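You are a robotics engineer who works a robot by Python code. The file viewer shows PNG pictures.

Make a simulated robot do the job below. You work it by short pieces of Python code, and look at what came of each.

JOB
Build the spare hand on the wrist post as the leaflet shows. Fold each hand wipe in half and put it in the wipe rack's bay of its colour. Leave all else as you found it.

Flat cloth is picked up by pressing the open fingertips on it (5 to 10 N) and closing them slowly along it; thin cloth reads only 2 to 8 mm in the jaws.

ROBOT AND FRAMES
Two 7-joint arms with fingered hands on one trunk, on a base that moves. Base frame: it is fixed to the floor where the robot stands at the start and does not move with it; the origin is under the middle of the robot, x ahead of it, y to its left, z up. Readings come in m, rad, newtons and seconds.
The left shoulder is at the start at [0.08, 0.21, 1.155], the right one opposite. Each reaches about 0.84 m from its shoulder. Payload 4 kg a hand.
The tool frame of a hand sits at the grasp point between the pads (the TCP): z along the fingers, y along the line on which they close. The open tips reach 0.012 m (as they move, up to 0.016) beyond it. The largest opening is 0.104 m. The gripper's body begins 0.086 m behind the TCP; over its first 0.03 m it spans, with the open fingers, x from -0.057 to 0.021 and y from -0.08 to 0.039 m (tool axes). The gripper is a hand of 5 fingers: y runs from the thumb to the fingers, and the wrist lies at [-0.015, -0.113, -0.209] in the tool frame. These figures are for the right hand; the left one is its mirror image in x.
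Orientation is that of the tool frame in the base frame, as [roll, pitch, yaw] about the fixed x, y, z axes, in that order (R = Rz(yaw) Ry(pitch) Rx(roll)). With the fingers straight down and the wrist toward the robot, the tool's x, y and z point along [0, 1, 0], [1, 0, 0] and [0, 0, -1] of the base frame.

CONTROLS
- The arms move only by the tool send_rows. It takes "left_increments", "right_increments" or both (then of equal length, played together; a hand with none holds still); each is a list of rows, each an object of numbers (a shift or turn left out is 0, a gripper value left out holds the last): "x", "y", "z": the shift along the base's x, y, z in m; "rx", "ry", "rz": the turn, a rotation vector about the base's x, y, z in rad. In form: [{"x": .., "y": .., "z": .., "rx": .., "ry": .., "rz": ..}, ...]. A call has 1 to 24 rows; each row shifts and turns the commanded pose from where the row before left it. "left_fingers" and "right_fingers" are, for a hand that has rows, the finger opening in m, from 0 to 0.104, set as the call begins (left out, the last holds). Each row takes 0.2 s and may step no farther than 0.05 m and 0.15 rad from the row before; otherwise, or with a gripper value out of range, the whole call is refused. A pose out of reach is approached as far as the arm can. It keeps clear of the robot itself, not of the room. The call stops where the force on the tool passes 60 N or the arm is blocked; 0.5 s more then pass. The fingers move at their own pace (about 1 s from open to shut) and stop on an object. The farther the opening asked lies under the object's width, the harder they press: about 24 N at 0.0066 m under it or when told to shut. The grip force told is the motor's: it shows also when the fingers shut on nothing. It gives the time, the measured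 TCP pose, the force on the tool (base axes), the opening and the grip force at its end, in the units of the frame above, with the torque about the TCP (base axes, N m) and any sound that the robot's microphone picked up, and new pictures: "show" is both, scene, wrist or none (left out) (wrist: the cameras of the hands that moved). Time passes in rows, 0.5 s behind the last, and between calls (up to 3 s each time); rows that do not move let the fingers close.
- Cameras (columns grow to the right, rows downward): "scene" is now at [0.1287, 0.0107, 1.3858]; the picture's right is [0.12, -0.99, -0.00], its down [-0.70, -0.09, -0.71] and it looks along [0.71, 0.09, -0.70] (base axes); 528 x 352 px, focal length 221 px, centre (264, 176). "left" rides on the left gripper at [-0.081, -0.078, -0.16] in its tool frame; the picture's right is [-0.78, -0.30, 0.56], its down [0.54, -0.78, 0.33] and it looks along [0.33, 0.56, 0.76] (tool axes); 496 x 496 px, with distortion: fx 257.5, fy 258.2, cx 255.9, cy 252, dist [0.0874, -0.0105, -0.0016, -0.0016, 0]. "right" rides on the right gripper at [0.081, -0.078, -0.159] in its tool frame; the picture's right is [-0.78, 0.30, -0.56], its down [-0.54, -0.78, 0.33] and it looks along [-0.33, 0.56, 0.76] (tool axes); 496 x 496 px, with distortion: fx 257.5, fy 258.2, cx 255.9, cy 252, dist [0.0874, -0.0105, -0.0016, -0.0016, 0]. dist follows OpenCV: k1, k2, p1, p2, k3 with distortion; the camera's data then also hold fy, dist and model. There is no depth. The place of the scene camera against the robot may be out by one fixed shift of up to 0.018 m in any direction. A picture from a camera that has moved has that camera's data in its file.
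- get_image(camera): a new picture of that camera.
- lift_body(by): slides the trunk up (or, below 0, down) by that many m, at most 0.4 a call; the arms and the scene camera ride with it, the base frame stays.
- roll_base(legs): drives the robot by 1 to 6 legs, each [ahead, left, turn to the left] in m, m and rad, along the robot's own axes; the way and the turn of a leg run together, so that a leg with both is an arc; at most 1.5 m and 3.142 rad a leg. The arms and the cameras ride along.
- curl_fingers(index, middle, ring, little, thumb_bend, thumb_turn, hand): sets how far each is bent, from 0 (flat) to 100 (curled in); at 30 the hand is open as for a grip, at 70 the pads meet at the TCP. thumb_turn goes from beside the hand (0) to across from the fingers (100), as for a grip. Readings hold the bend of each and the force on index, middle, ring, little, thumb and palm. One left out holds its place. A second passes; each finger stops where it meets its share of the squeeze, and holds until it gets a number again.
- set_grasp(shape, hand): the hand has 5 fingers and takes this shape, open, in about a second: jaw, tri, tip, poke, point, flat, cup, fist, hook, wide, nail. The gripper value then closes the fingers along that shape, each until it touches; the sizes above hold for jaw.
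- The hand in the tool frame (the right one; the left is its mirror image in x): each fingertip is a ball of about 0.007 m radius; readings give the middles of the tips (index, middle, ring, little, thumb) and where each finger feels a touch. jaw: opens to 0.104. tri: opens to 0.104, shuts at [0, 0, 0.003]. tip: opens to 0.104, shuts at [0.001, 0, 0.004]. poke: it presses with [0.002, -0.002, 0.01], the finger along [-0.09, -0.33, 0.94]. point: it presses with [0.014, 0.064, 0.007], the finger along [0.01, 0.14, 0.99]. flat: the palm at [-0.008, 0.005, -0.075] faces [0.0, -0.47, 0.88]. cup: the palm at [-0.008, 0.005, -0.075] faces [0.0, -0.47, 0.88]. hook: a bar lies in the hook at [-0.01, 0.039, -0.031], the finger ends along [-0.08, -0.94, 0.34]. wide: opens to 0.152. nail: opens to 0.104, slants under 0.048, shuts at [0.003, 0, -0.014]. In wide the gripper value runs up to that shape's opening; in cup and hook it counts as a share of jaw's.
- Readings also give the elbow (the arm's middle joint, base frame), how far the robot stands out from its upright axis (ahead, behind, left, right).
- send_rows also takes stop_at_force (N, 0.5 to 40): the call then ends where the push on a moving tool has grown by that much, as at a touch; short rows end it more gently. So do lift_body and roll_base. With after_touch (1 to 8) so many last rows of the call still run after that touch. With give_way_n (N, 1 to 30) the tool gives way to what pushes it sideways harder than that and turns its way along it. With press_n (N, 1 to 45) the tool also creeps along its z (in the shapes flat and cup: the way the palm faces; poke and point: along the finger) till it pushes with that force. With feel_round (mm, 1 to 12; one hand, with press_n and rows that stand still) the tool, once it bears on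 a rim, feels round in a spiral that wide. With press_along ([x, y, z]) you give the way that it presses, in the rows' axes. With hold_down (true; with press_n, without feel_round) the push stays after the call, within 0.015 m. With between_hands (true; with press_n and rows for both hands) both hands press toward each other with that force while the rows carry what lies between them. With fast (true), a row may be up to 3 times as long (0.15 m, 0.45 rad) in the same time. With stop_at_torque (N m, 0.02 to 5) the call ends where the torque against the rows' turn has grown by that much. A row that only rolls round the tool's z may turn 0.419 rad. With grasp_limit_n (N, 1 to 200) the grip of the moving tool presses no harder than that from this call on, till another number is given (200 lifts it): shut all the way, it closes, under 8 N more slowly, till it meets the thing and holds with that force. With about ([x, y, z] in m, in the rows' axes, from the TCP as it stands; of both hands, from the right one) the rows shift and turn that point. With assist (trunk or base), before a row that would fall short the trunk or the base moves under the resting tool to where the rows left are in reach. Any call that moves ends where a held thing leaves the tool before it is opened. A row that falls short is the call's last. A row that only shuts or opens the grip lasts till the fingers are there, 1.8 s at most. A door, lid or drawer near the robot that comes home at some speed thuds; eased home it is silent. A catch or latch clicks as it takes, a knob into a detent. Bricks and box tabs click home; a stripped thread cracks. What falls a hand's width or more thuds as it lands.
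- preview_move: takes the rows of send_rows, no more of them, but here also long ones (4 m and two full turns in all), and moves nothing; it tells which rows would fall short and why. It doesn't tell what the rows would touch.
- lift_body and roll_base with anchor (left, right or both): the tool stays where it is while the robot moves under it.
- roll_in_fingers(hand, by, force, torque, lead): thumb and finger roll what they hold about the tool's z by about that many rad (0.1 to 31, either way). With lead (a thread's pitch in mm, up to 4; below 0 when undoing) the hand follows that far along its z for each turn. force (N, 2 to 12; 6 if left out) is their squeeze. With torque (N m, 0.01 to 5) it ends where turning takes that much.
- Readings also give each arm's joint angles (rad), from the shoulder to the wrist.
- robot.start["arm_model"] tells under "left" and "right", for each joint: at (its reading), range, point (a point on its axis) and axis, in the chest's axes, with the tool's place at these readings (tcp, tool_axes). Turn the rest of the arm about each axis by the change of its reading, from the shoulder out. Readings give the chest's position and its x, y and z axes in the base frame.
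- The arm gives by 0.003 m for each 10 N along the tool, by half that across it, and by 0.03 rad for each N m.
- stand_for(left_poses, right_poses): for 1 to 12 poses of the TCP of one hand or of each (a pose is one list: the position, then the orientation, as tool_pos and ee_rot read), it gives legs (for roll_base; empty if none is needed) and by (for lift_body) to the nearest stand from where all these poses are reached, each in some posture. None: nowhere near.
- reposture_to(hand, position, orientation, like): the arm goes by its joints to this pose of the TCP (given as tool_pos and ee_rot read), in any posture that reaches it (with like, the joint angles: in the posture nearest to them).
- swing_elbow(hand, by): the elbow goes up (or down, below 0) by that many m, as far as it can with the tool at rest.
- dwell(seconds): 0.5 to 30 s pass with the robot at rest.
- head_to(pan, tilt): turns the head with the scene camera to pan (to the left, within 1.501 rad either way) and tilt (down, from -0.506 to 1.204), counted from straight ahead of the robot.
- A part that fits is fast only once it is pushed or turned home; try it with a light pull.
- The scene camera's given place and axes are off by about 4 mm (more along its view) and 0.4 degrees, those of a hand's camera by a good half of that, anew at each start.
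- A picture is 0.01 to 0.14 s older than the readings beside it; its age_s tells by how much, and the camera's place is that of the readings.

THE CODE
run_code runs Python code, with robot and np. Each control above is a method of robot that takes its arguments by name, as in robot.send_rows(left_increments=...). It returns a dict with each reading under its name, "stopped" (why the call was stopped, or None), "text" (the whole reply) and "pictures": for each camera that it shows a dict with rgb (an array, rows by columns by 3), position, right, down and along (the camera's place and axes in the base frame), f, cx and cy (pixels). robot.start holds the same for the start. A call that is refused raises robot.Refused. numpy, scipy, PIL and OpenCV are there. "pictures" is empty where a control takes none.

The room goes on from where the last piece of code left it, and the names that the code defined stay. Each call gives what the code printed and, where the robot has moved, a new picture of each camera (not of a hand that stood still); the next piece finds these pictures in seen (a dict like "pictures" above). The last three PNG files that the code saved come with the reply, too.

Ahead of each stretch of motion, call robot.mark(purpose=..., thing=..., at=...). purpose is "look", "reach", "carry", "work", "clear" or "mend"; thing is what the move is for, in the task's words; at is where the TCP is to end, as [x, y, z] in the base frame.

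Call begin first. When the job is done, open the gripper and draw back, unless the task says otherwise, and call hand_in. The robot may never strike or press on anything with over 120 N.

Request:
begin()

```text
The code runs in /workdir/runs/start0.
clock: 0.0
left_tool_pos: [0.5781, 0.1266, 1.0779]
left_ee_rot: [-3.14, -0.001, 1.573]
left_contact_force: [0.0, 0.4, 0.0]
left_moment: [0.02, -0.04, -0.01]
left_gripper_width: 0.1038
left_gripper_force: 0.1
left_shape: jaw
left_bend: [30.0, 30.0, 30.0, 30.0, 30.0, 97.0]
left_finger forces: [0.0, 0.0, 0.1, 0.0, 0.0, 0.0]
left_fingertips: [[-0.0056, 0.0582, 0.0029], [0.0113, 0.0595, 0.0043], [0.0278, 0.0604, 0.0002], [0.042, 0.0576, -0.0187], [-0.0004, -0.0594, 0.0025]]
left_joint angles: [-0.141, 1.147, -0.051, 1.508, -0.066, -2.016, 0.129]
left_elbow: [0.3428, 0.1731, 1.0153]
right_tool_pos: [0.4507, -0.2872, 1.0271]
right_ee_rot: [-3.141, -0.002, 1.57]
right_contact_force: [0.5, -0.1, -0.5]
right_moment: [0.02, 0.01, 0.04]
right_gripper_width: 0.1035
right_gripper_force: 0.0
right_shape: jaw
right_bend: [30.0, 30.0, 30.0, 30.0, 30.0, 97.0]
right_finger forces: [0.0, 0.0, 0.0, 0.0, 0.0, 0.1]
right_fingertips: [[0.0065, 0.0582, 0.0031], [-0.0108, 0.0592, 0.0039], [-0.028, 0.0593, 0.0002], [-0.0429, 0.0571, -0.0189], [0.0003, -0.0591, 0.0027]]
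right_joint angles: [0.883, 0.995, -0.618, 2.032, 0.798, -2.014, 0.349]
right_elbow: [0.2246, -0.4038, 0.9784]
trunk travel left (down, up): [-0.53, 0.31]
robot x, y, heading: [-0.001, -0.0011, -0.001]
stands out: [0.655, 0.27, 0.282, 0.478]
chest position: [0.0038, -0.0006, 1.1557]
chest axes: [[1.0, 0.0, -0.0028], [0.0, 1.0, 0.0008], [0.0028, -0.0008, 1.0]]
head pan, tilt: [0.124, 0.775]
at 0 s; pictures: scene, right, left
```

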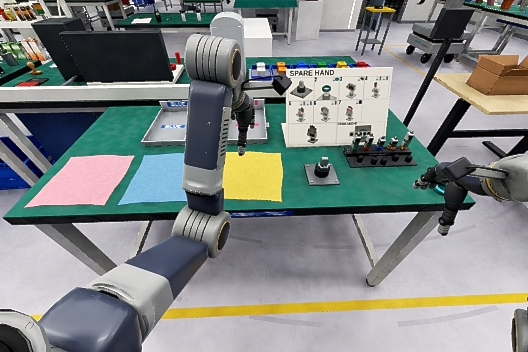

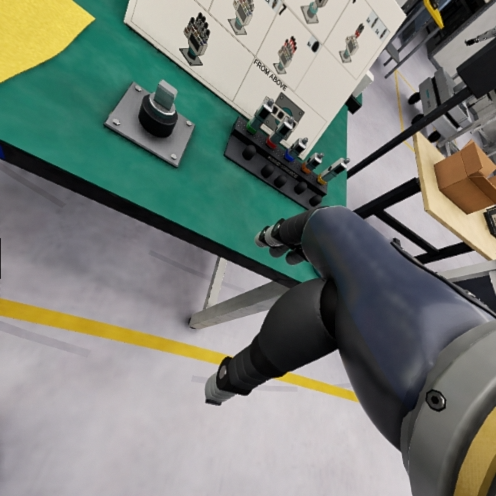

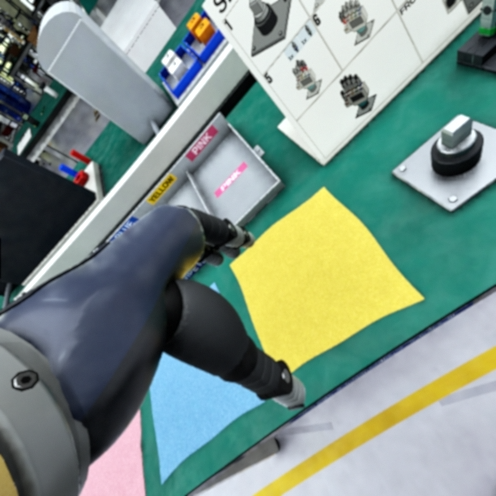

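```python
from PIL import Image
import cv2, os
print(robot.start.keys())
P=robot.start['pictures']
for k,v in P.items():
    print(k,{a:b for a,b in v.items() if a!='rgb'})
def save(img,name,box=None,s=3):
    if box is not None:
        img=img[box[1]:box[3],box[0]:box[2]]
    Image.fromarray(img).resize((int(img.shape[1]*s),int(img.shape[0]*s)),Image.LANCZOS).save(name)
save(P['scene']['rgb'],'a.png',s=3)
save(P['scene']['rgb'],'b.png',(270,55,430,200),s=7)
save(P['right']['rgb'],'c.png',(90,0,420,230),s=4)
print(robot.start['arm_model'])
print(os.getcwd())
print([m for m in dir(robot) if not m.startswith('_')])
```

```text
dict_keys(['stopped', 'text', 'clock', 'left_tool_pos', 'left_ee_rot', 'left_contact_force', 'left_moment', 'left_gripper_width', 'left_gripper_force', 'left_shape', 'left_bend', 'left_finger forces', 'left_fingertips', 'left_joint angles', 'left_elbow', 'right_tool_pos', 'right_ee_rot', 'right_contact_force', 'right_moment', 'right_gripper_width', 'right_gripper_force', 'right_shape', 'right_bend', 'right_finger forces', 'right_fingertips', 'right_joint angles', 'right_elbow', 'trunk travel left (down, up)', 'robot x, y, heading', 'stands out', 'chest position', 'chest axes', 'head pan, tilt', 'pictures', 'arm_model'])
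scene {'position': array([0.1287, 0.0107, 1.3858]), 'right': array([ 0.1238, -0.9923, -0.0011]), 'down': array([-0.6966, -0.0861, -0.7122]), 'along': array([ 0.7067,  0.0889, -0.7019]), 'f': 220.8, 'cx': 264.0, 'cy': 176.0, 'age_s': 0.047}
right {'position': array([ 0.374 , -0.2065,  1.1874]), 'right': array([ 0.2956, -0.7763,  0.5569]), 'down': array([-0.7767, -0.5347, -0.3332]), 'along': array([ 0.5563, -0.334 , -0.7609]), 'f': 257.5, 'cx': 255.9, 'cy': 252.0, 'fy': 258.2, 'dist': array([ 0.0874, -0.0105, -0.0016, -0.0016,  0.    ]), 'model': 'radial', 'age_s': 0.052}
left {'position': array([0.5012, 0.0443, 1.2366]), 'right': array([-0.2967, -0.7751, -0.558 ]), 'down': array([-0.7767,  0.5358, -0.331 ]), 'along': array([ 0.5554,  0.3352, -0.761 ]), 'f': 257.5, 'cx': 255.9, 'cy': 252.0, 'fy': 258.2, 'dist': array([ 0.0874, -0.0105, -0.0016, -0.0016,  0.    ]), 'model': 'radial', 'age_s': 0.045}
{'left': {'at': [-0.14085, 1.1472, -0.05096, 1.50814, -0.0665, -2.01533, 0.12881], 'range': [[-1.8675, 1.8675], [-1.15192, 2.16421], [-2.56563, 2.56563], [0.03491, 2.56563], [-2.86234, 2.86234], [-2.00713, 2.00713], [-3.00197, 3.00197]], 'point': [[0.0765, 0.211, 0.0702], [0.0767, 0.2109, 0.0002], [0.1581, 0.1994, -0.0366], [0.3399, 0.1746, -0.1406], [0.3658, 0.1659, -0.0464], [0.4581, 0.1424, 0.134], [0.5005, 0.1424, 0.0783]], 'axis': [[-0.0028, 0.0008, 1.0], [-0.1404, -0.9901, 0.0004], [-0.9038, 0.1283, 0.4084], [-0.1609, -0.9859, -0.0462], [-0.4524, 0.1153, -0.8843], [-0.1022, -0.9918, -0.077], [-0.6053, 0.0006, 0.796]], 'slides': [False, False, False, False, False, False, False], 'tcp': [0.5725, 0.1272, -0.0747], 'tool_axes': [[0.0, 1.0, -0.0007], [1.0, 0.0, 0.0044], [0.0044, -0.0007, -1.0]]}, 'right': {'at': [0.88366, 0.99466, -0.61767, 2.03104, 0.79849, -2.01446, 0.34976],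 'range': [[-1.8675, 1.8675], [-1.15192, 2.16421], [-2.56563, 2.56563], [0.03491, 2.56563], [-2.86234, 2.86234], [-2.00713, 2.00713], [-3.00197, 3.00197]], 'point': [[0.0765, -0.209, 0.0705], [0.0767, -0.2091, 0.0005], [0.1247, -0.2675, -0.0484], [0.2222, -0.4042, -0.1761], [0.246, -0.363, -0.0903], [0.3307, -0.2998, 0.0842], [0.3731, -0.2998, 0.0285]], 'axis': [[0.0028, -0.0008, -1.0], [-0.7731, -0.6343, -0.0017], [0.5334, -0.6487, -0.5428], [-0.4315, -0.7607, 0.485], [0.4149, 0.3101, 0.8554], [0.2727, -0.9393, 0.2082], [0.606, -0.0004, -0.7955]], 'slides': [False, False, False, False, False, False, False], 'tcp': [0.4452, -0.2849, -0.1244], 'tool_axes': [[0.0, 1.0, -0.0005], [1.0, 0.0, 0.0052], [0.0052, -0.0005, -1.0]]}}
/workdir/runs/start0
['Refused', 'start']
at 0 s; pictures: a.png, b.png, c.png
```

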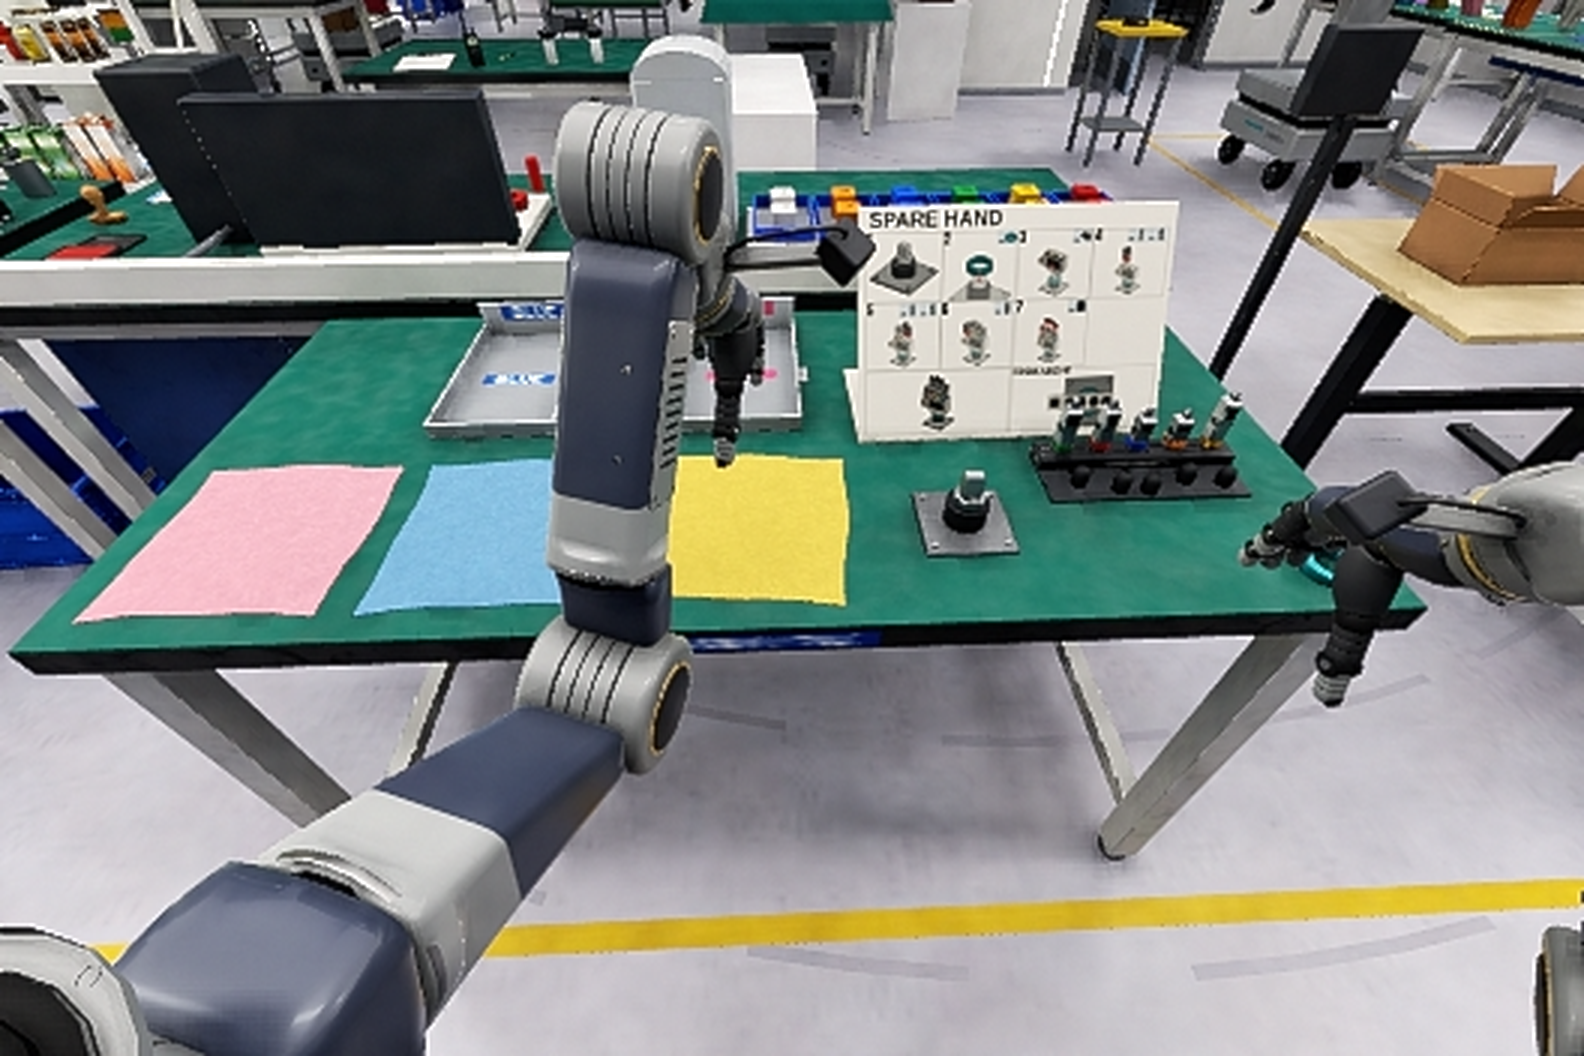

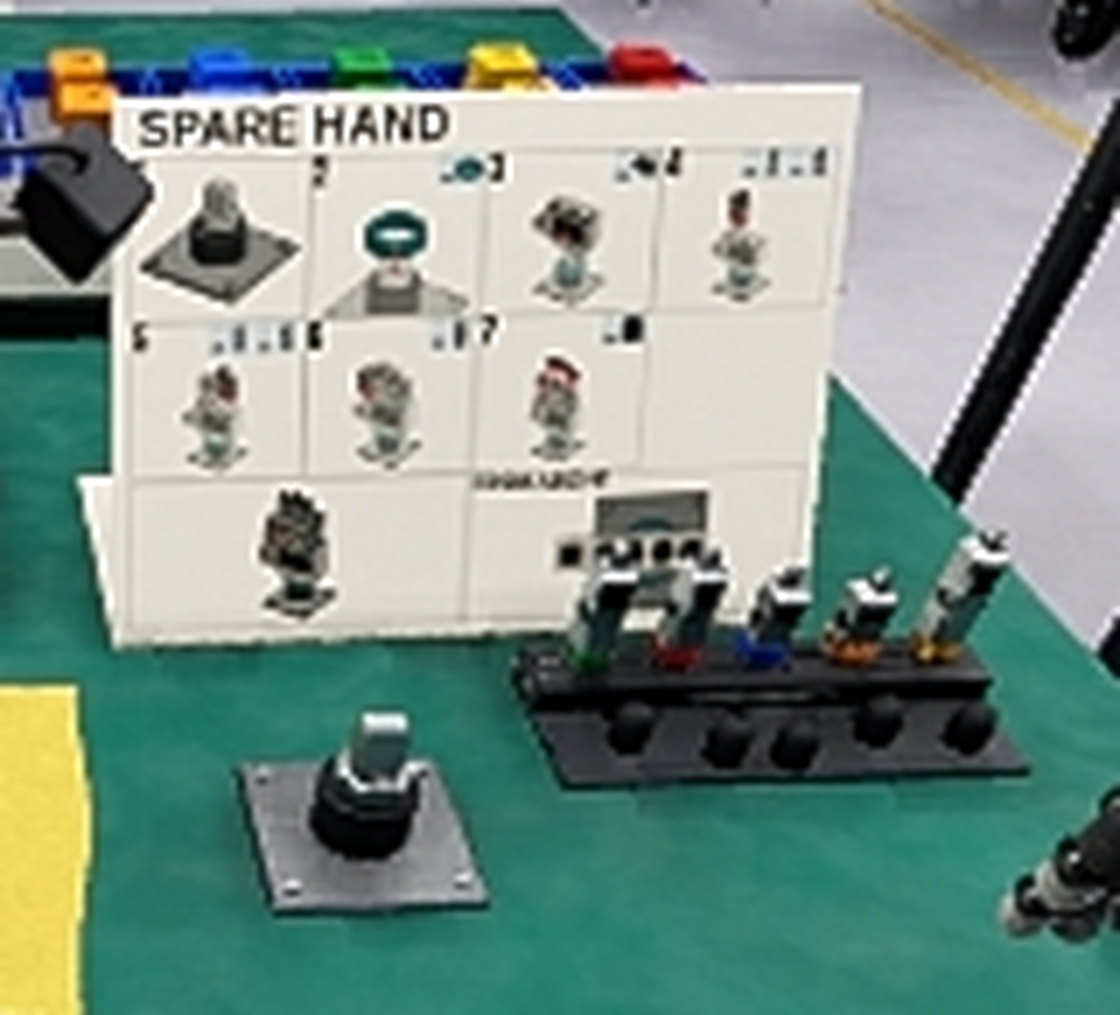

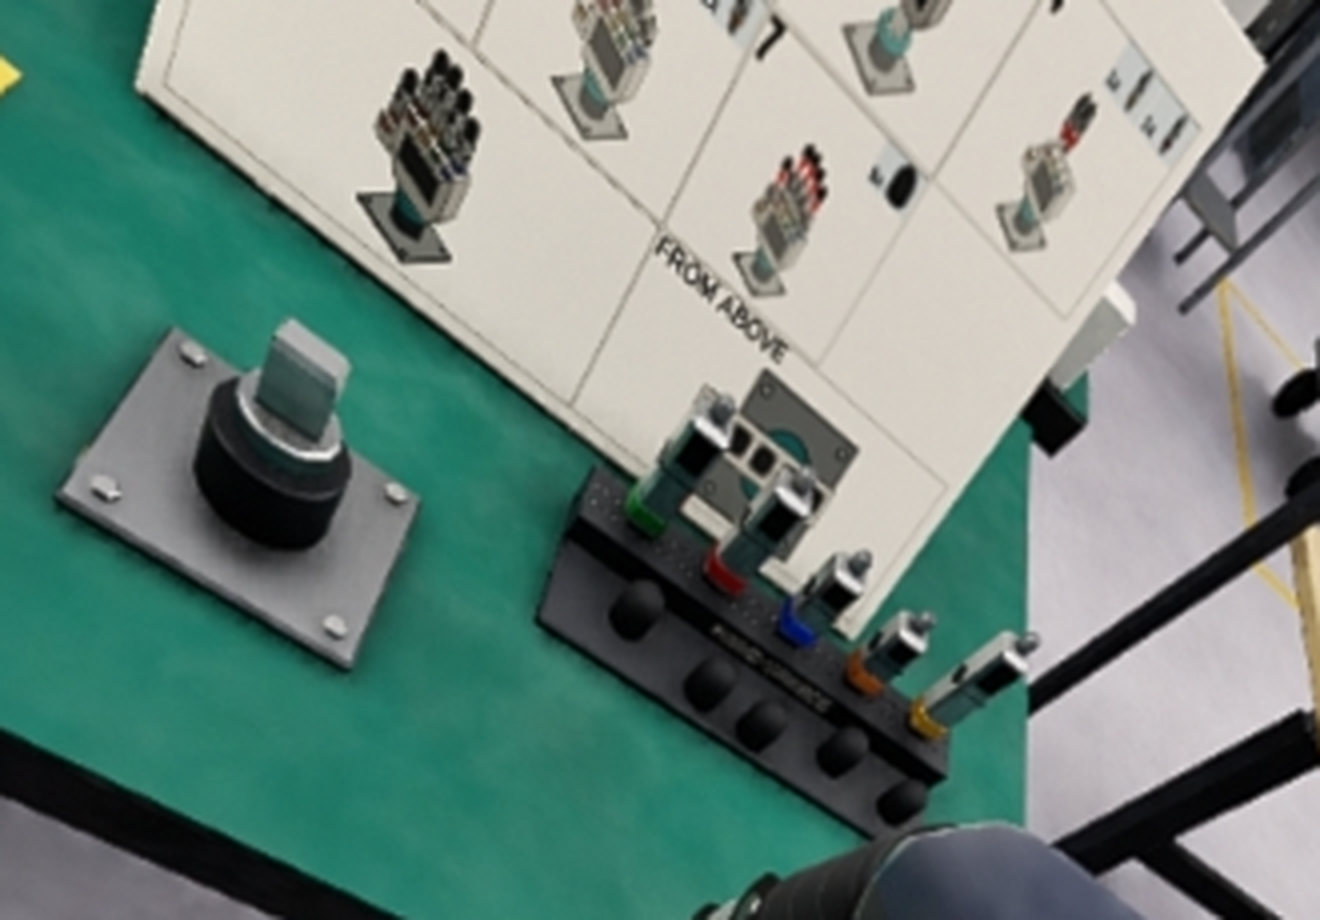

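```python
from scipy.spatial.transform import Rotation as Rot
from scipy.optimize import least_squares
np.set_printoptions(precision=4,suppress=True,linewidth=160)
def camR(c):
    R=np.array([c['right'],c['down'],c['along']],float)
    u,s,vt=np.linalg.svd(R); return u@vt
def KD(c):
    K=np.array([[c['f'],0,c['cx']],[0,c.get('fy',c['f']),c['cy']],[0,0,1.]])
    D=np.array(c.get('dist',np.zeros(5)),float)
    return K,D
def ray(c,u,v):
    K,D=KD(c)
    p=cv2.undistortPointsIter(np.array([[[u,v]]],float),K,D,None,None,(cv2.TERM_CRITERIA_COUNT|cv2.TERM_CRITERIA_EPS,50,1e-9))[0,0]
    d=camR(c).T@np.array([p[0],p[1],1.]); return d/np.linalg.norm(d)
def proj(c,X):
    X=np.array(X,float); sh=X.shape; X=X.reshape(-1,3)
    K,D=KD(c)
    Y=(X-np.array(c['position']))@camR(c).T
    x=Y[:,0]/Y[:,2]; y=Y[:,1]/Y[:,2]; r2=x*x+y*y
    k=1+D[0]*r2+D[1]*r2*r2+D[4]*r2**3
    xd=x*k+2*D[2]*x*y+D[3]*(r2+2*x*x); yd=y*k+D[2]*(r2+2*y*y)+2*D[3]*x*y
    o=np.stack([K[0,0]*xd+K[0,2],K[1,1]*yd+K[1,2]],1)
    o[(Y[:,2]<=0)|(r2>5)]=-1e4
    return o.reshape(sh[:-1]+(2,))
def onz(c,u,v,z):
    d=ray(c,u,v); p=np.array(c['position']); return p+d*(z-p[2])/d[2]
def onplane(c,u,v,p0,n):
    d=ray(c,u,v); p=np.array(c['position']); return p+d*np.dot(np.array(p0)-p,n)/np.dot(d,n)
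def tri(obs):
    A=np.zeros((3,3));b=np.zeros(3)
    for c,u,v in obs:
        d=ray(c,u,v);M=np.eye(3)-np.outer(d,d);A+=M;b+=M@np.array(c['position'])
    X=np.linalg.solve(A,b)
    return X,[np.round(proj(c,X)-[u,v],1) for c,u,v in obs]
def rectify(c,o,ex,ey,w,h,res,interp=cv2.INTER_CUBIC):
    U,V=np.meshgrid(np.arange(int(w/res))*res,np.arange(int(h/res))*res)
    X=np.array(o)+U[...,None]*np.array(ex)+V[...,None]*np.array(ey)
    m=proj(c,X).astype(np.float32)
    return cv2.remap(c['rgb'],m[...,0],m[...,1],interp)
def crop(c,box,s,name,step=10,pts=None):
    img=c['rgb'] if isinstance(c,dict) else c
    x0,y0,x1,y1=box
    M=np.array([[s,0,-x0*s],[0,s,-y0*s]],float)
    o=cv2.warpAffine(img,M,(int((x1-x0)*s),int((y1-y0)*s)),flags=cv2.INTER_CUBIC)
    if step:
        for x in range(-(-x0//step)*step,x1,step):
            X=int((x-x0)*s); cv2.line(o,(X,0),(X,8),(255,0,255),1); cv2.putText(o,str(x),(X+1,20),0,0.4,(255,0,255),1)
        for y in range(-(-y0//step)*step,y1,step):
            Y=int((y-y0)*s); cv2.line(o,(0,Y),(8,Y),(255,0,255),1); cv2.putText(o,str(y),(10,Y+4),0,0.4,(255,0,255),1)
    if pts is not None:
        for p in np.array(pts).reshape(-1,2):
            cv2.drawMarker(o,(int(round((p[0]-x0)*s)),int(round((p[1]-y0)*s))),(255,0,0),cv2.MARKER_CROSS,9,1)
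    if name: Image.fromarray(o).save(name)
    return o
S0,R0,L0=P['scene'],P['right'],P['left']
crop(S0,(275,140,435,200),8,'a.png')
crop(R0,(90,60,210,180),8,'b.png')
crop(L0,(376,100,496,220),8,'c.png')
```

```text
at 0 s; pictures: a.png, b.png, c.png
```

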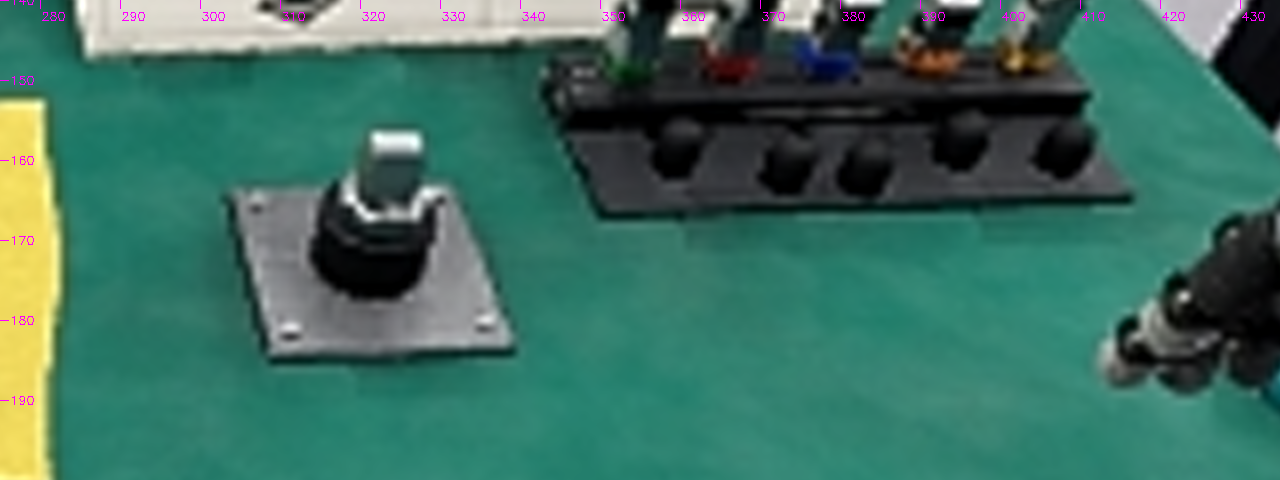

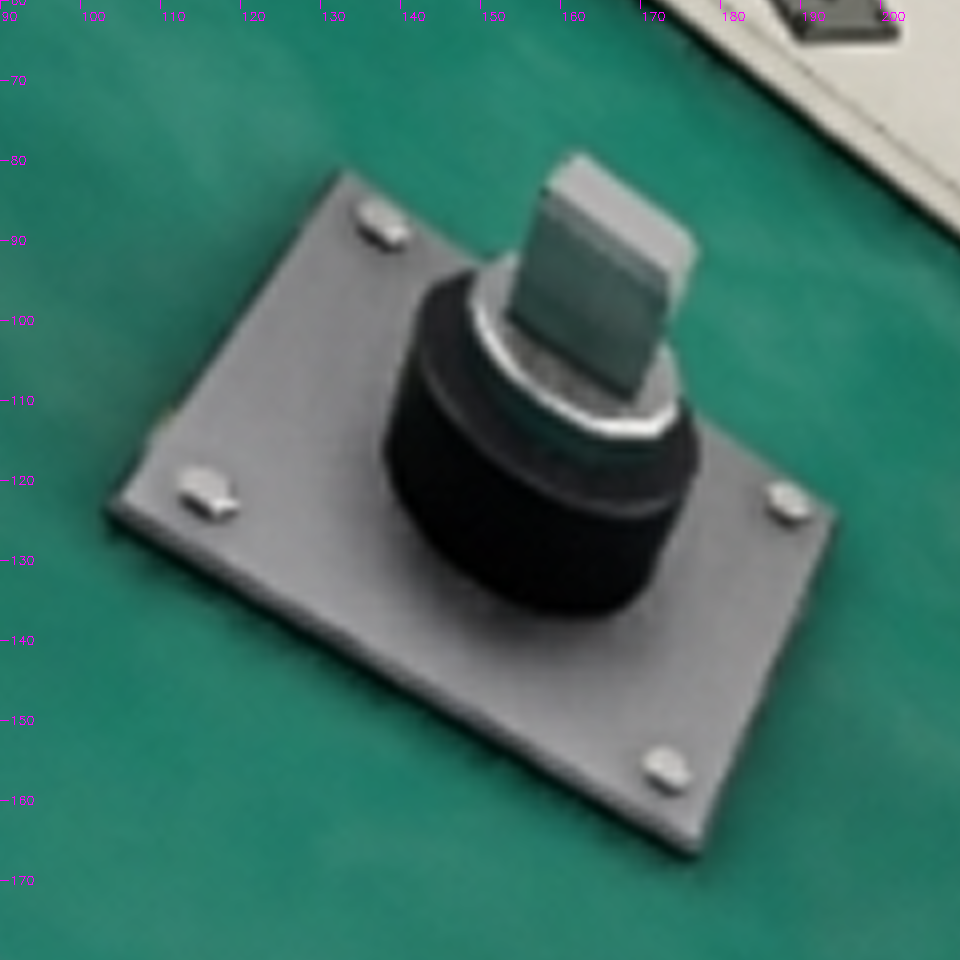

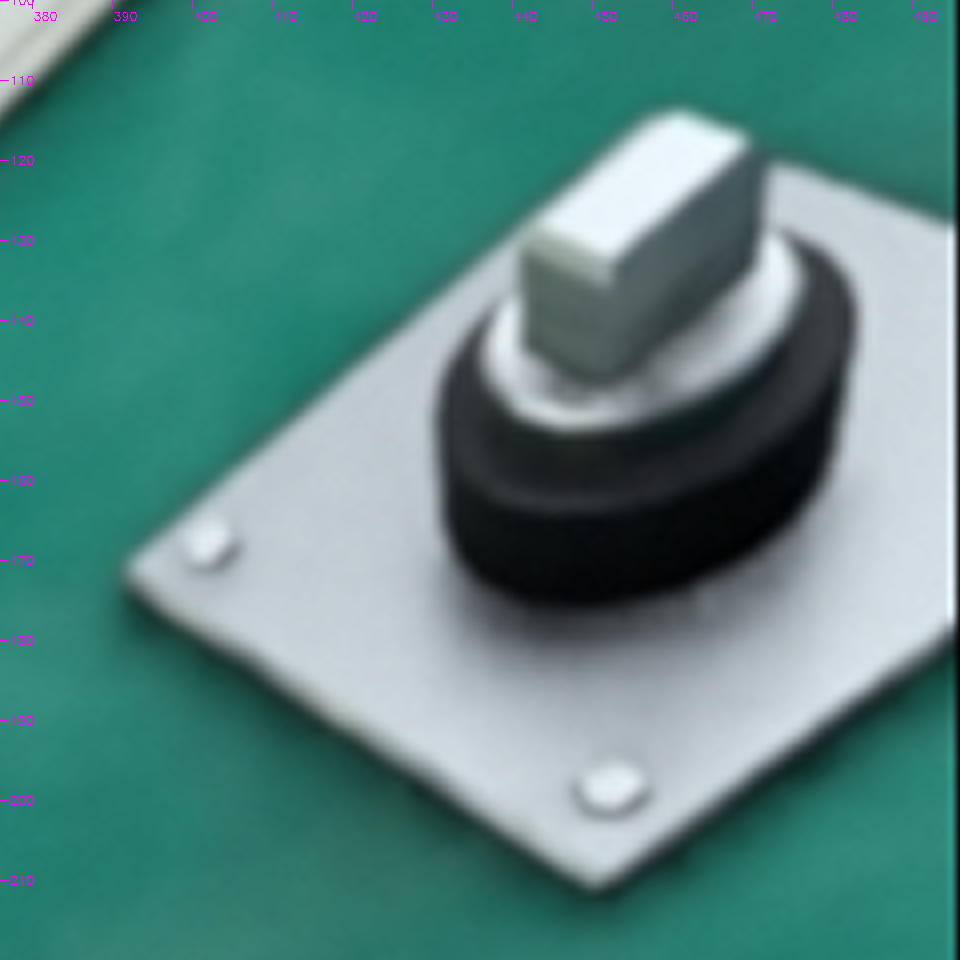

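```python
print('bolt NL',tri([(R0,115.6,121.3),(L0,452.3,198.2)]), tri([(S0,311,181),(R0,115.6,121.3),(L0,452.3,198.2)]))
print('bolt FL',tri([(R0,137.8,87.5),(L0,402.2,167.8)]), tri([(S0,307,165.5),(R0,137.8,87.5),(L0,402.2,167.8)]))
print('corner NL',tri([(R0,104,123),(L0,450.5,210.5)]))
print('corner FL',tri([(R0,133,81.5),(L0,391.5,171)]))
print('tenon top NL',tri([(R0,157.7,83.5),(L0,452.5,131.5)]))
print('tenon top FL',tri([(R0,162.3,79.3),(L0,443,127.3)]))
print('tenon top NR',tri([(R0,173.3,94.3),(L0,469.5,117.5)]))
print('tenon top FR',tri([(R0,177,90),(L0,460.5,113.5)]))
print('leaflet BL',tri([(R0,124.5,22.5),(L0,322.5,165.5),(S0,286,147)]))
zt=0.84
for n,(u,v) in dict(tabNL=(3,217.5),tabNR=(475,203),tabFL=(109,107),leafBR=(384,144),trayNL=(350,167),trayNR=(416,165),ring=(441,190),pinkNL=(26,207),pinkNR=(105,204),pinkFL=(71,157),pinkFR=(134,156),rackNL=(142,146),rackNR=(267,144)).items():
    print(n,onz(S0,u,v,zt))
```

```text
bolt NL (array([ 0.6791, -0.0775,  0.8385]), [array([-0.,  0.]), array([-0., -0.])]) (array([ 0.6778, -0.0799,  0.8385]), [array([-1.2, -0.6]), array([1.1, 1.7]), array([ 2.6, -0.5])])
bolt FL (array([ 0.7643, -0.0634,  0.8388]), [array([-0.1,  0.1]), array([-0. , -0.2])]) (array([ 0.7623, -0.0664,  0.8374]), [array([-1.4, -1.3]), array([0.9, 2.8]), array([ 2.9, -0.3])])
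corner NL (array([ 0.6681, -0.068 ,  0.8325]), [array([-0.3,  0.1]), array([-0. , -0.3])])
corner FL (array([ 0.7736, -0.0515,  0.8339]), [array([-0.,  0.]), array([-0., -0.])])
tenon top NL (array([ 0.7192, -0.1031,  0.9092]), [array([ 0.9, -0.4]), array([-0. ,  1.2])])
tenon top FL (array([ 0.7339, -0.1023,  0.9074]), [array([ 0.5, -0.3]), array([-0. ,  0.7])])
tenon top NR (array([ 0.7238, -0.1237,  0.9082]), [array([ 0.3, -0.2]), array([-0. ,  0.5])])
tenon top FR (array([ 0.7366, -0.1229,  0.9076]), [array([ 0.1, -0. ]), array([-0. ,  0.1])])
leaflet BL (array([0.8773, 0.0187, 0.8283]), [array([0.3, 2. ]), array([ 3. , -1.2]), array([-1.5, -1. ])])
tabNL [0.4096 0.8254 0.84  ]
tabNR [ 0.6398 -0.5902  0.84  ]
tabFL [1.0838 0.9372 0.84  ]
leafBR [ 0.9255 -0.3881  0.84  ]
trayNL [ 0.7636 -0.2277  0.84  ]
trayNR [ 0.8049 -0.4719  0.84  ]
ring [ 0.6846 -0.5089  0.84  ]
pinkNL [0.4528 0.7921 0.84  ]
pinkNR [0.4937 0.5573 0.84  ]
pinkFL [0.6905 0.833  0.84  ]
pinkFR [0.7261 0.5944 0.84  ]
rackNL [0.7904 0.5966 0.84  ]
rackNR [0.8665 0.0908 0.84  ]
at 0 s; pictures: none, as the robot has not moved
```

```python
zt=0.828
crop(S0,(275,55,405,155),8,'a.png')
crop(R0,(110,0,430,190),4,'b.png',step=20)
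crop(L0,(190,0,496,180),4,'c.png',step=20)
```

```text
at 0 s; pictures: a.png, b.png, c.png
```

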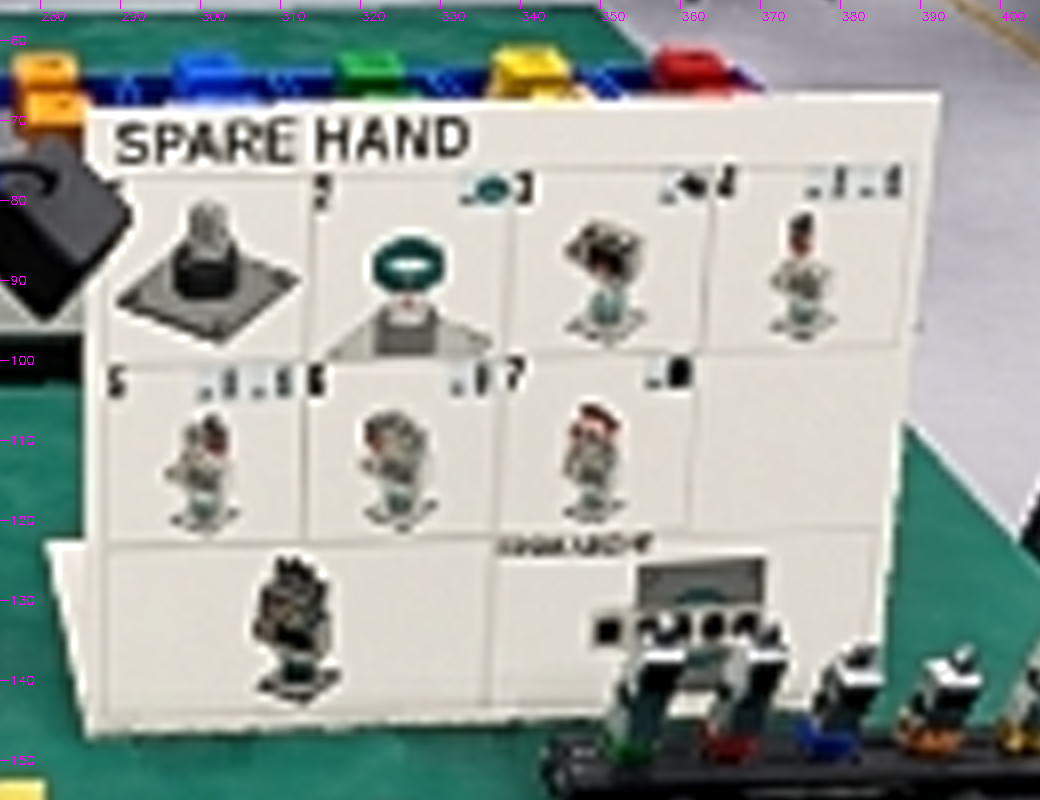

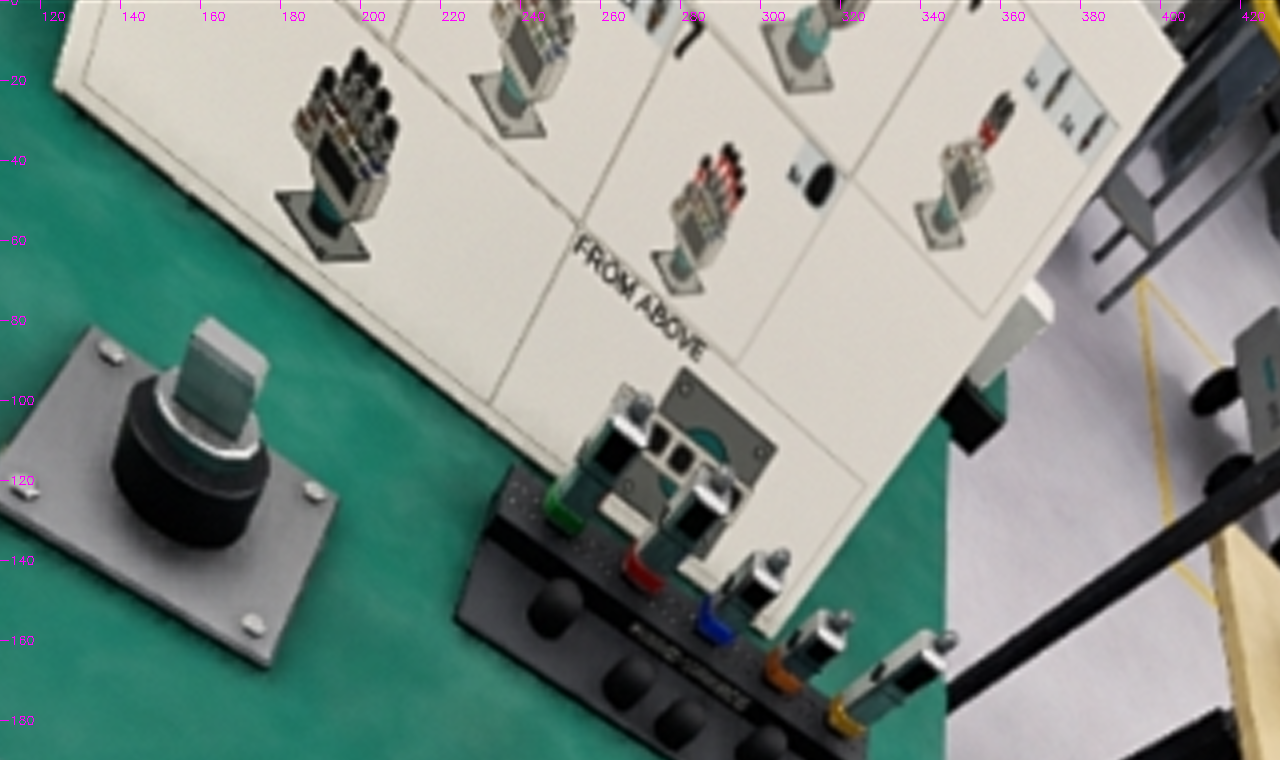

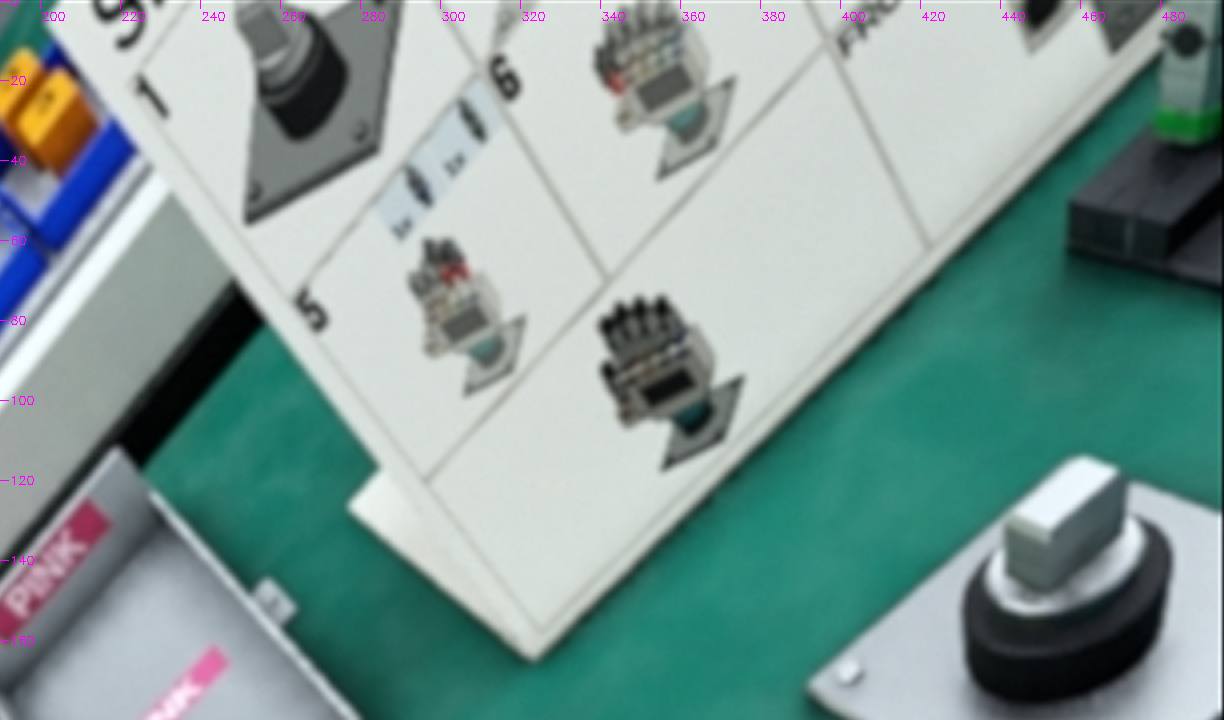

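```python
TH=0.162
U=np.array([np.cos(TH),np.sin(TH),0]);V=np.array([-np.sin(TH),np.cos(TH),0]);Z=np.array([0,0,1.])
RT=np.stack([U,V,Z],1)
def T(X): return np.array(X)@RT      # base->table axes
def B(X): return np.array(X)@RT.T    # table axes->base
for n,o in dict(TR=[(S0,392.5,66.5),(R0,406,15)],BR=[(S0,384,144),(R0,301.5,160)],mid=[(S0,337,122),(R0,255,57),(L0,396.5,11)],m2=[(S0,313,122.5),(R0,208.5,12),(L0,342,69.5)],BL=[(R0,124,22),(L0,323,165)]).items():
    X,e=tri(o);print(n,T(X),e)
for n,(u,v) in dict(tabNL=(3,217.5),tabNR=(475,203),tabFL=(109,107),trayNL=(350,167),trayNR=(416,165),ring=(441,190),pinkNL=(26,207),pinkNR=(105,204),pinkFL=(71,157),pinkFR=(134,156),rackNL=(142,146),rackNR=(267,144)).items():
    print(n,T(onz(S0,u,v,zt)))
print('edge',T(onz(R0,0,141,zt)),T(onz(R0,290,279,zt)),T(onz(L0,496,285,zt)),T(onz(L0,190,493,zt)))
AM=robot.start['arm_model']
def fk(h,q,full=False):
    m=AM[h];Rr=np.eye(3);t=np.zeros(3);pts=[]
    for i in range(7):
        a=np.array(m['axis'][i]);a=a/np.linalg.norm(a);p=np.array(m['point'][i])
        pts.append(Rr@p+t)
        Ri=Rot.from_rotvec(a*(q[i]-m['at'][i])).as_matrix()
        t=Rr@(p-Ri@p)+t;Rr=Rr@Ri
    pos=Rr@np.array(m['tcp'])+t;Ro=Rr@np.array(m['tool_axes']).T
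    return (pos,Ro,np.array(pts)) if full else (pos,Ro)
st=robot.start
for h in('left','right'):
    p,Ro=fk(h,st[h+'_joint angles']);C=np.array(st['chest axes']).T
    print(C@p+st['chest position'],st[h+'_tool_pos'],Rot.from_matrix(C@Ro).as_euler('xyz'))
print(type(st['left_tool_pos']),st['left_tool_pos'],st['left_ee_rot'])
print(st['text'])
```

```text
TR [ 0.9742 -0.5167  1.1013] [array([ 0.1, -0. ]), array([-0.2,  0. ])]
BR [ 0.8236 -0.5128  0.8622] [array([ 0.2, -0.3]), array([-0.6,  0.4])]
mid [ 0.9158 -0.3326  0.9129] [array([-1.2, -0.9]), array([0.4, 1.8]), array([ 2.7, -0.8])]
m2 [ 0.9124 -0.2322  0.9157] [array([-1.4, -1.1]), array([0.5, 2. ]), array([ 3.1, -0.7])]
BL [ 0.8734 -0.1198  0.8274] [array([-0.3,  0.1]), array([-0. , -0.3])]
tabNL [0.5463 0.7653 0.828 ]
tabNR [ 0.5451 -0.7006  0.828 ]
tabFL [1.2448 0.7669 0.828 ]
trayNL [ 0.7299 -0.3553  0.828 ]
trayNR [ 0.7312 -0.6084  0.828 ]
ring [ 0.6037 -0.6259  0.828 ]
pinkNL [0.5844 0.7245 0.828 ]
pinkNR [0.5869 0.4809 0.828 ]
pinkFL [0.8309 0.7265 0.828 ]
pinkFR [0.8274 0.48   0.828 ]
rackNL [0.8927 0.4716 0.828 ]
rackNR [ 0.8861 -0.051   0.828 ]
edge [ 0.5502 -0.1106  0.828 ] [ 0.5489 -0.5473  0.828 ] [ 0.5495 -0.1354  0.828 ] [0.5482 0.4024 0.828 ]
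[0.5759 0.1265 1.0793] [0.5781, 0.1266, 1.0779] [3.141  0.0001 1.5704]
[ 0.4487 -0.2851  1.03  ] [0.4507, -0.2872, 1.0271] [3.1379 0.0011 1.5724]
<class 'list'> [0.5781, 0.1266, 1.0779] [-3.14, -0.001, 1.573]
clock: 0.0
left_tool_pos: [0.5781, 0.1266, 1.0779]
left_ee_rot: [-3.14, -0.001, 1.573]
left_contact_force: [0.0, 0.4, 0.0]
left_moment: [0.02, -0.04, -0.01]
left_gripper_width: 0.1038
left_gripper_force: 0.1
left_shape: jaw
left_bend: [30.0, 30.0, 30.0, 30.0, 30.0, 97.0]
left_finger forces: [0.0, 0.0, 0.1, 0.0, 0.0, 0.0]
left_fingertips: [[-0.0056, 0.0582, 0.0029], [0.0113, 0.0595, 0.0043], [0.0278, 0.0604, 0.0002], [0.042, 0.0576, -0.0187], [-0.0004, -0.0594, 0.0025]]
left_joint angles: [-0.141, 1.147, -0.051, 1.508, -0.066, -2.016, 0.129]
left_elbow: [0.3428, 0.1731, 1.0153]
right_tool_pos: [0.4507, -0.2872, 1.0271]
right_ee_rot: [-3.141, -0.002, 1.57]
right_contact_force: [0.5, -0.1, -0.5]
right_moment: [0.02, 0.01, 0.04]
right_gripper_width: 0.1035
right_gripper_force: 0.0
right_shape: jaw
right_bend: [30.0, 30.0, 30.0, 30.0, 30.0, 97.0]
right_finger forces: [0.0, 0.0, 0.0, 0.0, 0.0, 0.1]
right_fingertips: [[0.0065, 0.0582, 0.0031], [-0.0108, 0.0592, 0.0039], [-0.028, 0.0593, 0.0002], [-0.0429, 0.0571, -0.0189], [0.0003, -0.0591, 0.0027]]
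right_joint angles: [0.883, 0.995, -0.618, 2.032, 0.798, -2.014, 0.349]
right_elbow: [0.2246, -0.4038, 0.9784]
trunk travel left (down, up): [-0.53, 0.31]
robot x, y, heading: [-0.001, -0.0011, -0.001]
stands out: [0.655, 0.27, 0.282, 0.478]
chest position: [0.0038, -0.0006, 1.1557]
chest axes: [[1.0, 0.0, -0.0028], [0.0, 1.0, 0.0008], [0.0028, -0.0008, 1.0]]
head pan, tilt: [0.124, 0.775]
at 0 s; pictures: none, as the robot has not moved
```

```python
RDOWN=np.array([[0,1,0],[1,0,0],[0,0,-1.]])   # columns = tool axes, in table axes
def Rz(a): return Rot.from_euler('z',a).as_matrix()
def Ry(a): return Rot.from_euler('y',a).as_matrix()
def Rx(a): return Rot.from_euler('x',a).as_matrix()
def ik(h,p,Rt,q0=None,w=0.01):
    m=AM[h];rg=np.array(m['range']);mid=rg.mean(1);half=(rg[:,1]-rg[:,0])/2
    q0=np.clip(np.array(m['at'] if q0 is None else q0),rg[:,0]+1e-3,rg[:,1]-1e-3)
    def f(q):
        pp,RR=fk(h,q)
        return np.r_[(pp-p)*10,Rot.from_matrix(RR@Rt.T).as_rotvec()*3,w*((q-mid)/half)**3]
    s=least_squares(f,q0,bounds=(rg[:,0],rg[:,1]),max_nfev=60)
    pp,RR=fk(h,s.x)
    return s.x,np.linalg.norm(pp-p),np.linalg.norm(Rot.from_matrix(RR@Rt.T).as_rotvec()),np.min(half-abs(s.x-mid))
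tg=[(0.60,-0.63,0.84),(0.62,-0.6,0.95),(0.70,-0.227,0.88),(0.70,-0.227,1.14),(0.79,-0.38,0.9),(0.79,-0.58,0.9),(0.74,-0.58,0.84),(0.79,-0.45,1.1)]
for ub in(0.12,0.2):
  for vb in(-0.25,):
    for dz in(0,0.08,0.16):
        o=[]
        for t in tg:
            q,e,er,mg=ik('right',np.array(t)-[ub,vb,1.156+dz],RDOWN)
            o.append('%.2f%s'%(mg,'!' if e>0.002 or er>0.01 else ''))
        print(ub,vb,dz,o)
```

```text
0.12 -0.25 0 ['0.52', '0.36', '0.60', '0.29', '0.77', '0.78', '0.85', '0.52']
0.12 -0.25 0.08 ['0.71', '0.49', '0.72', '0.36', '0.90', '0.92', '0.92', '0.62']
0.12 -0.25 0.16 ['0.94', '0.67', '0.90', '0.51', '0.84', '0.74', '0.86', '0.70']
0.2 -0.25 0 ['0.36', '0.31', '0.41', '0.24', '0.59', '0.69', '0.62', '0.42']
0.2 -0.25 0.08 ['0.61', '0.33', '0.52', '0.24', '0.77', '0.76', '0.81', '0.51']
0.2 -0.25 0.16 ['0.86', '0.56', '0.75', '0.25', '0.91', '0.93', '1.04', '0.54']
at 0 s; pictures: none, as the robot has not moved
```

```python
ST=dict(robot.start)
def upd(r):
    for k,v in r.items():
        if k not in('pictures',): ST[k]=v
    return r
def leg_to(Xb,head):
    x,y,h=ST['robot x, y, heading']
    D=Rz(-h)[:2,:2]@(np.array(Xb[:2])-[x,y]);th=head-h
    if abs(th)<1e-4: return [float(D[0]),float(D[1]),float(th)]
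    M=np.array([[np.sin(th),-(1-np.cos(th))],[1-np.cos(th),np.sin(th)]])/th
    a=np.linalg.solve(M,D);return [float(a[0]),float(a[1]),float(th)]
lg=leg_to(B([0.17,-0.25,0]),TH);print(lg)
robot.mark(purpose='reach',thing='wrist post and the spare hand parts',at=B([0.62,-0.537,1.027]).tolist())
r=upd(robot.roll_base(legs=[lg]));print(r['text'])
```

```text
[0.19108485738285197, -0.2345740835473619, 0.163]
clock: 2.6
left_tool_pos: [0.759, 0.0011, 1.0771]
left_ee_rot: [-3.14, -0.003, 1.732]
left_contact_force: [-1.0, -0.2, 0.0]
left_moment: [0.03, 0.03, -0.01]
left_gripper_width: 0.1038
left_gripper_force: 0.1
left_shape: jaw
left_bend: [30.0, 30.0, 30.0, 30.0, 30.0, 97.0]
left_finger forces: [0.0, 0.0, 0.1, 0.0, 0.0, 0.1]
left_fingertips: [[-0.0056, 0.0582, 0.0029], [0.0113, 0.0595, 0.0043], [0.0278, 0.0604, 0.0002], [0.042, 0.0576, -0.0187], [-0.0004, -0.0594, 0.0025]]
left_joint angles: [-0.141, 1.148, -0.052, 1.508, -0.066, -2.016, 0.129]
left_elbow: [0.5179, 0.0084, 1.0149]
right_tool_pos: [0.6994, -0.4254, 1.0272]
right_ee_rot: [-3.139, -0.002, 1.731]
right_contact_force: [-0.7, -0.2, 0.1]
right_moment: [-0.02, -0.03, -0.02]
right_gripper_width: 0.1035
right_gripper_force: 0.0
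right_shape: jaw
right_bend: [30.0, 30.0, 30.0, 30.0, 30.0, 97.0]
right_finger forces: [0.0, 0.1, 0.0, 0.1, 0.0, 0.0]
right_fingertips: [[0.0065, 0.0582, 0.0031], [-0.0108, 0.0592, 0.0039], [-0.028, 0.0593, 0.0002], [-0.0429, 0.0571, -0.0189], [0.0003, -0.0591, 0.0027]]
right_joint angles: [0.883, 0.995, -0.616, 2.03, 0.799, -2.016, 0.351]
right_elbow: [0.4962, -0.5799, 0.9768]
trunk travel left (down, up): [-0.53, 0.31]
robot x, y, heading: [0.2137, -0.2154, 0.162]
stands out: [0.655, 0.27, 0.282, 0.478]
chest position: [0.2112, -0.2156, 1.1542]
chest axes: [[0.9871, 0.1603, -0.0027], [-0.1603, 0.9871, 0.0007], [0.0028, -0.0002, 1.0]]
head pan, tilt: [0.124, 0.775]
at 3 s; pictures: scene, right, left
```

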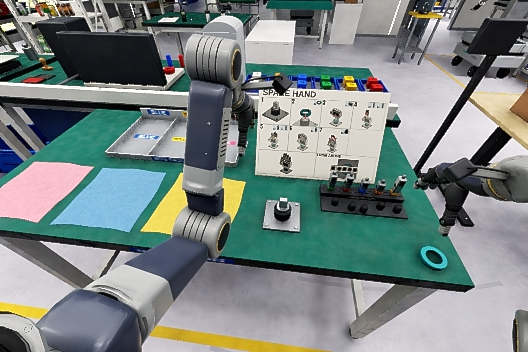

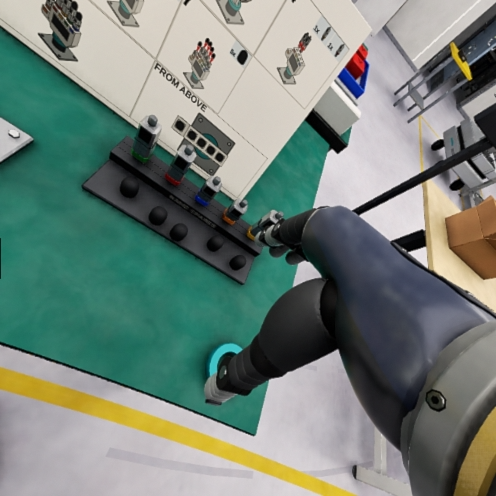

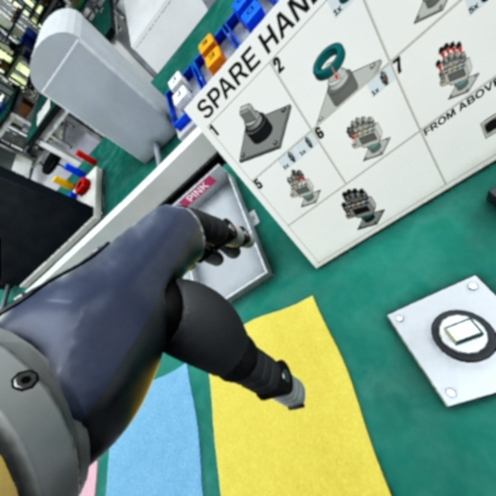

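```python
S1,R1,L1=seen['scene'],seen['right'],seen['left']
crop(S1,(0,0,528,352),3,'a.png',step=0)
lo=B([0.873,-0.12,0.828]);lup=B([0.102,0,0.273]);lup/=np.linalg.norm(lup)
def leaflet(c,res=0.0003): return rectify(c,lo+lup*0.30+V*0.01,-V,-lup,0.42,0.31,res)
Image.fromarray(leaflet(R1)).save('b.png')
Image.fromarray(leaflet(L1)).save('c.png')
```

```text
at 3 s; pictures: a.png, b.png, c.png
```

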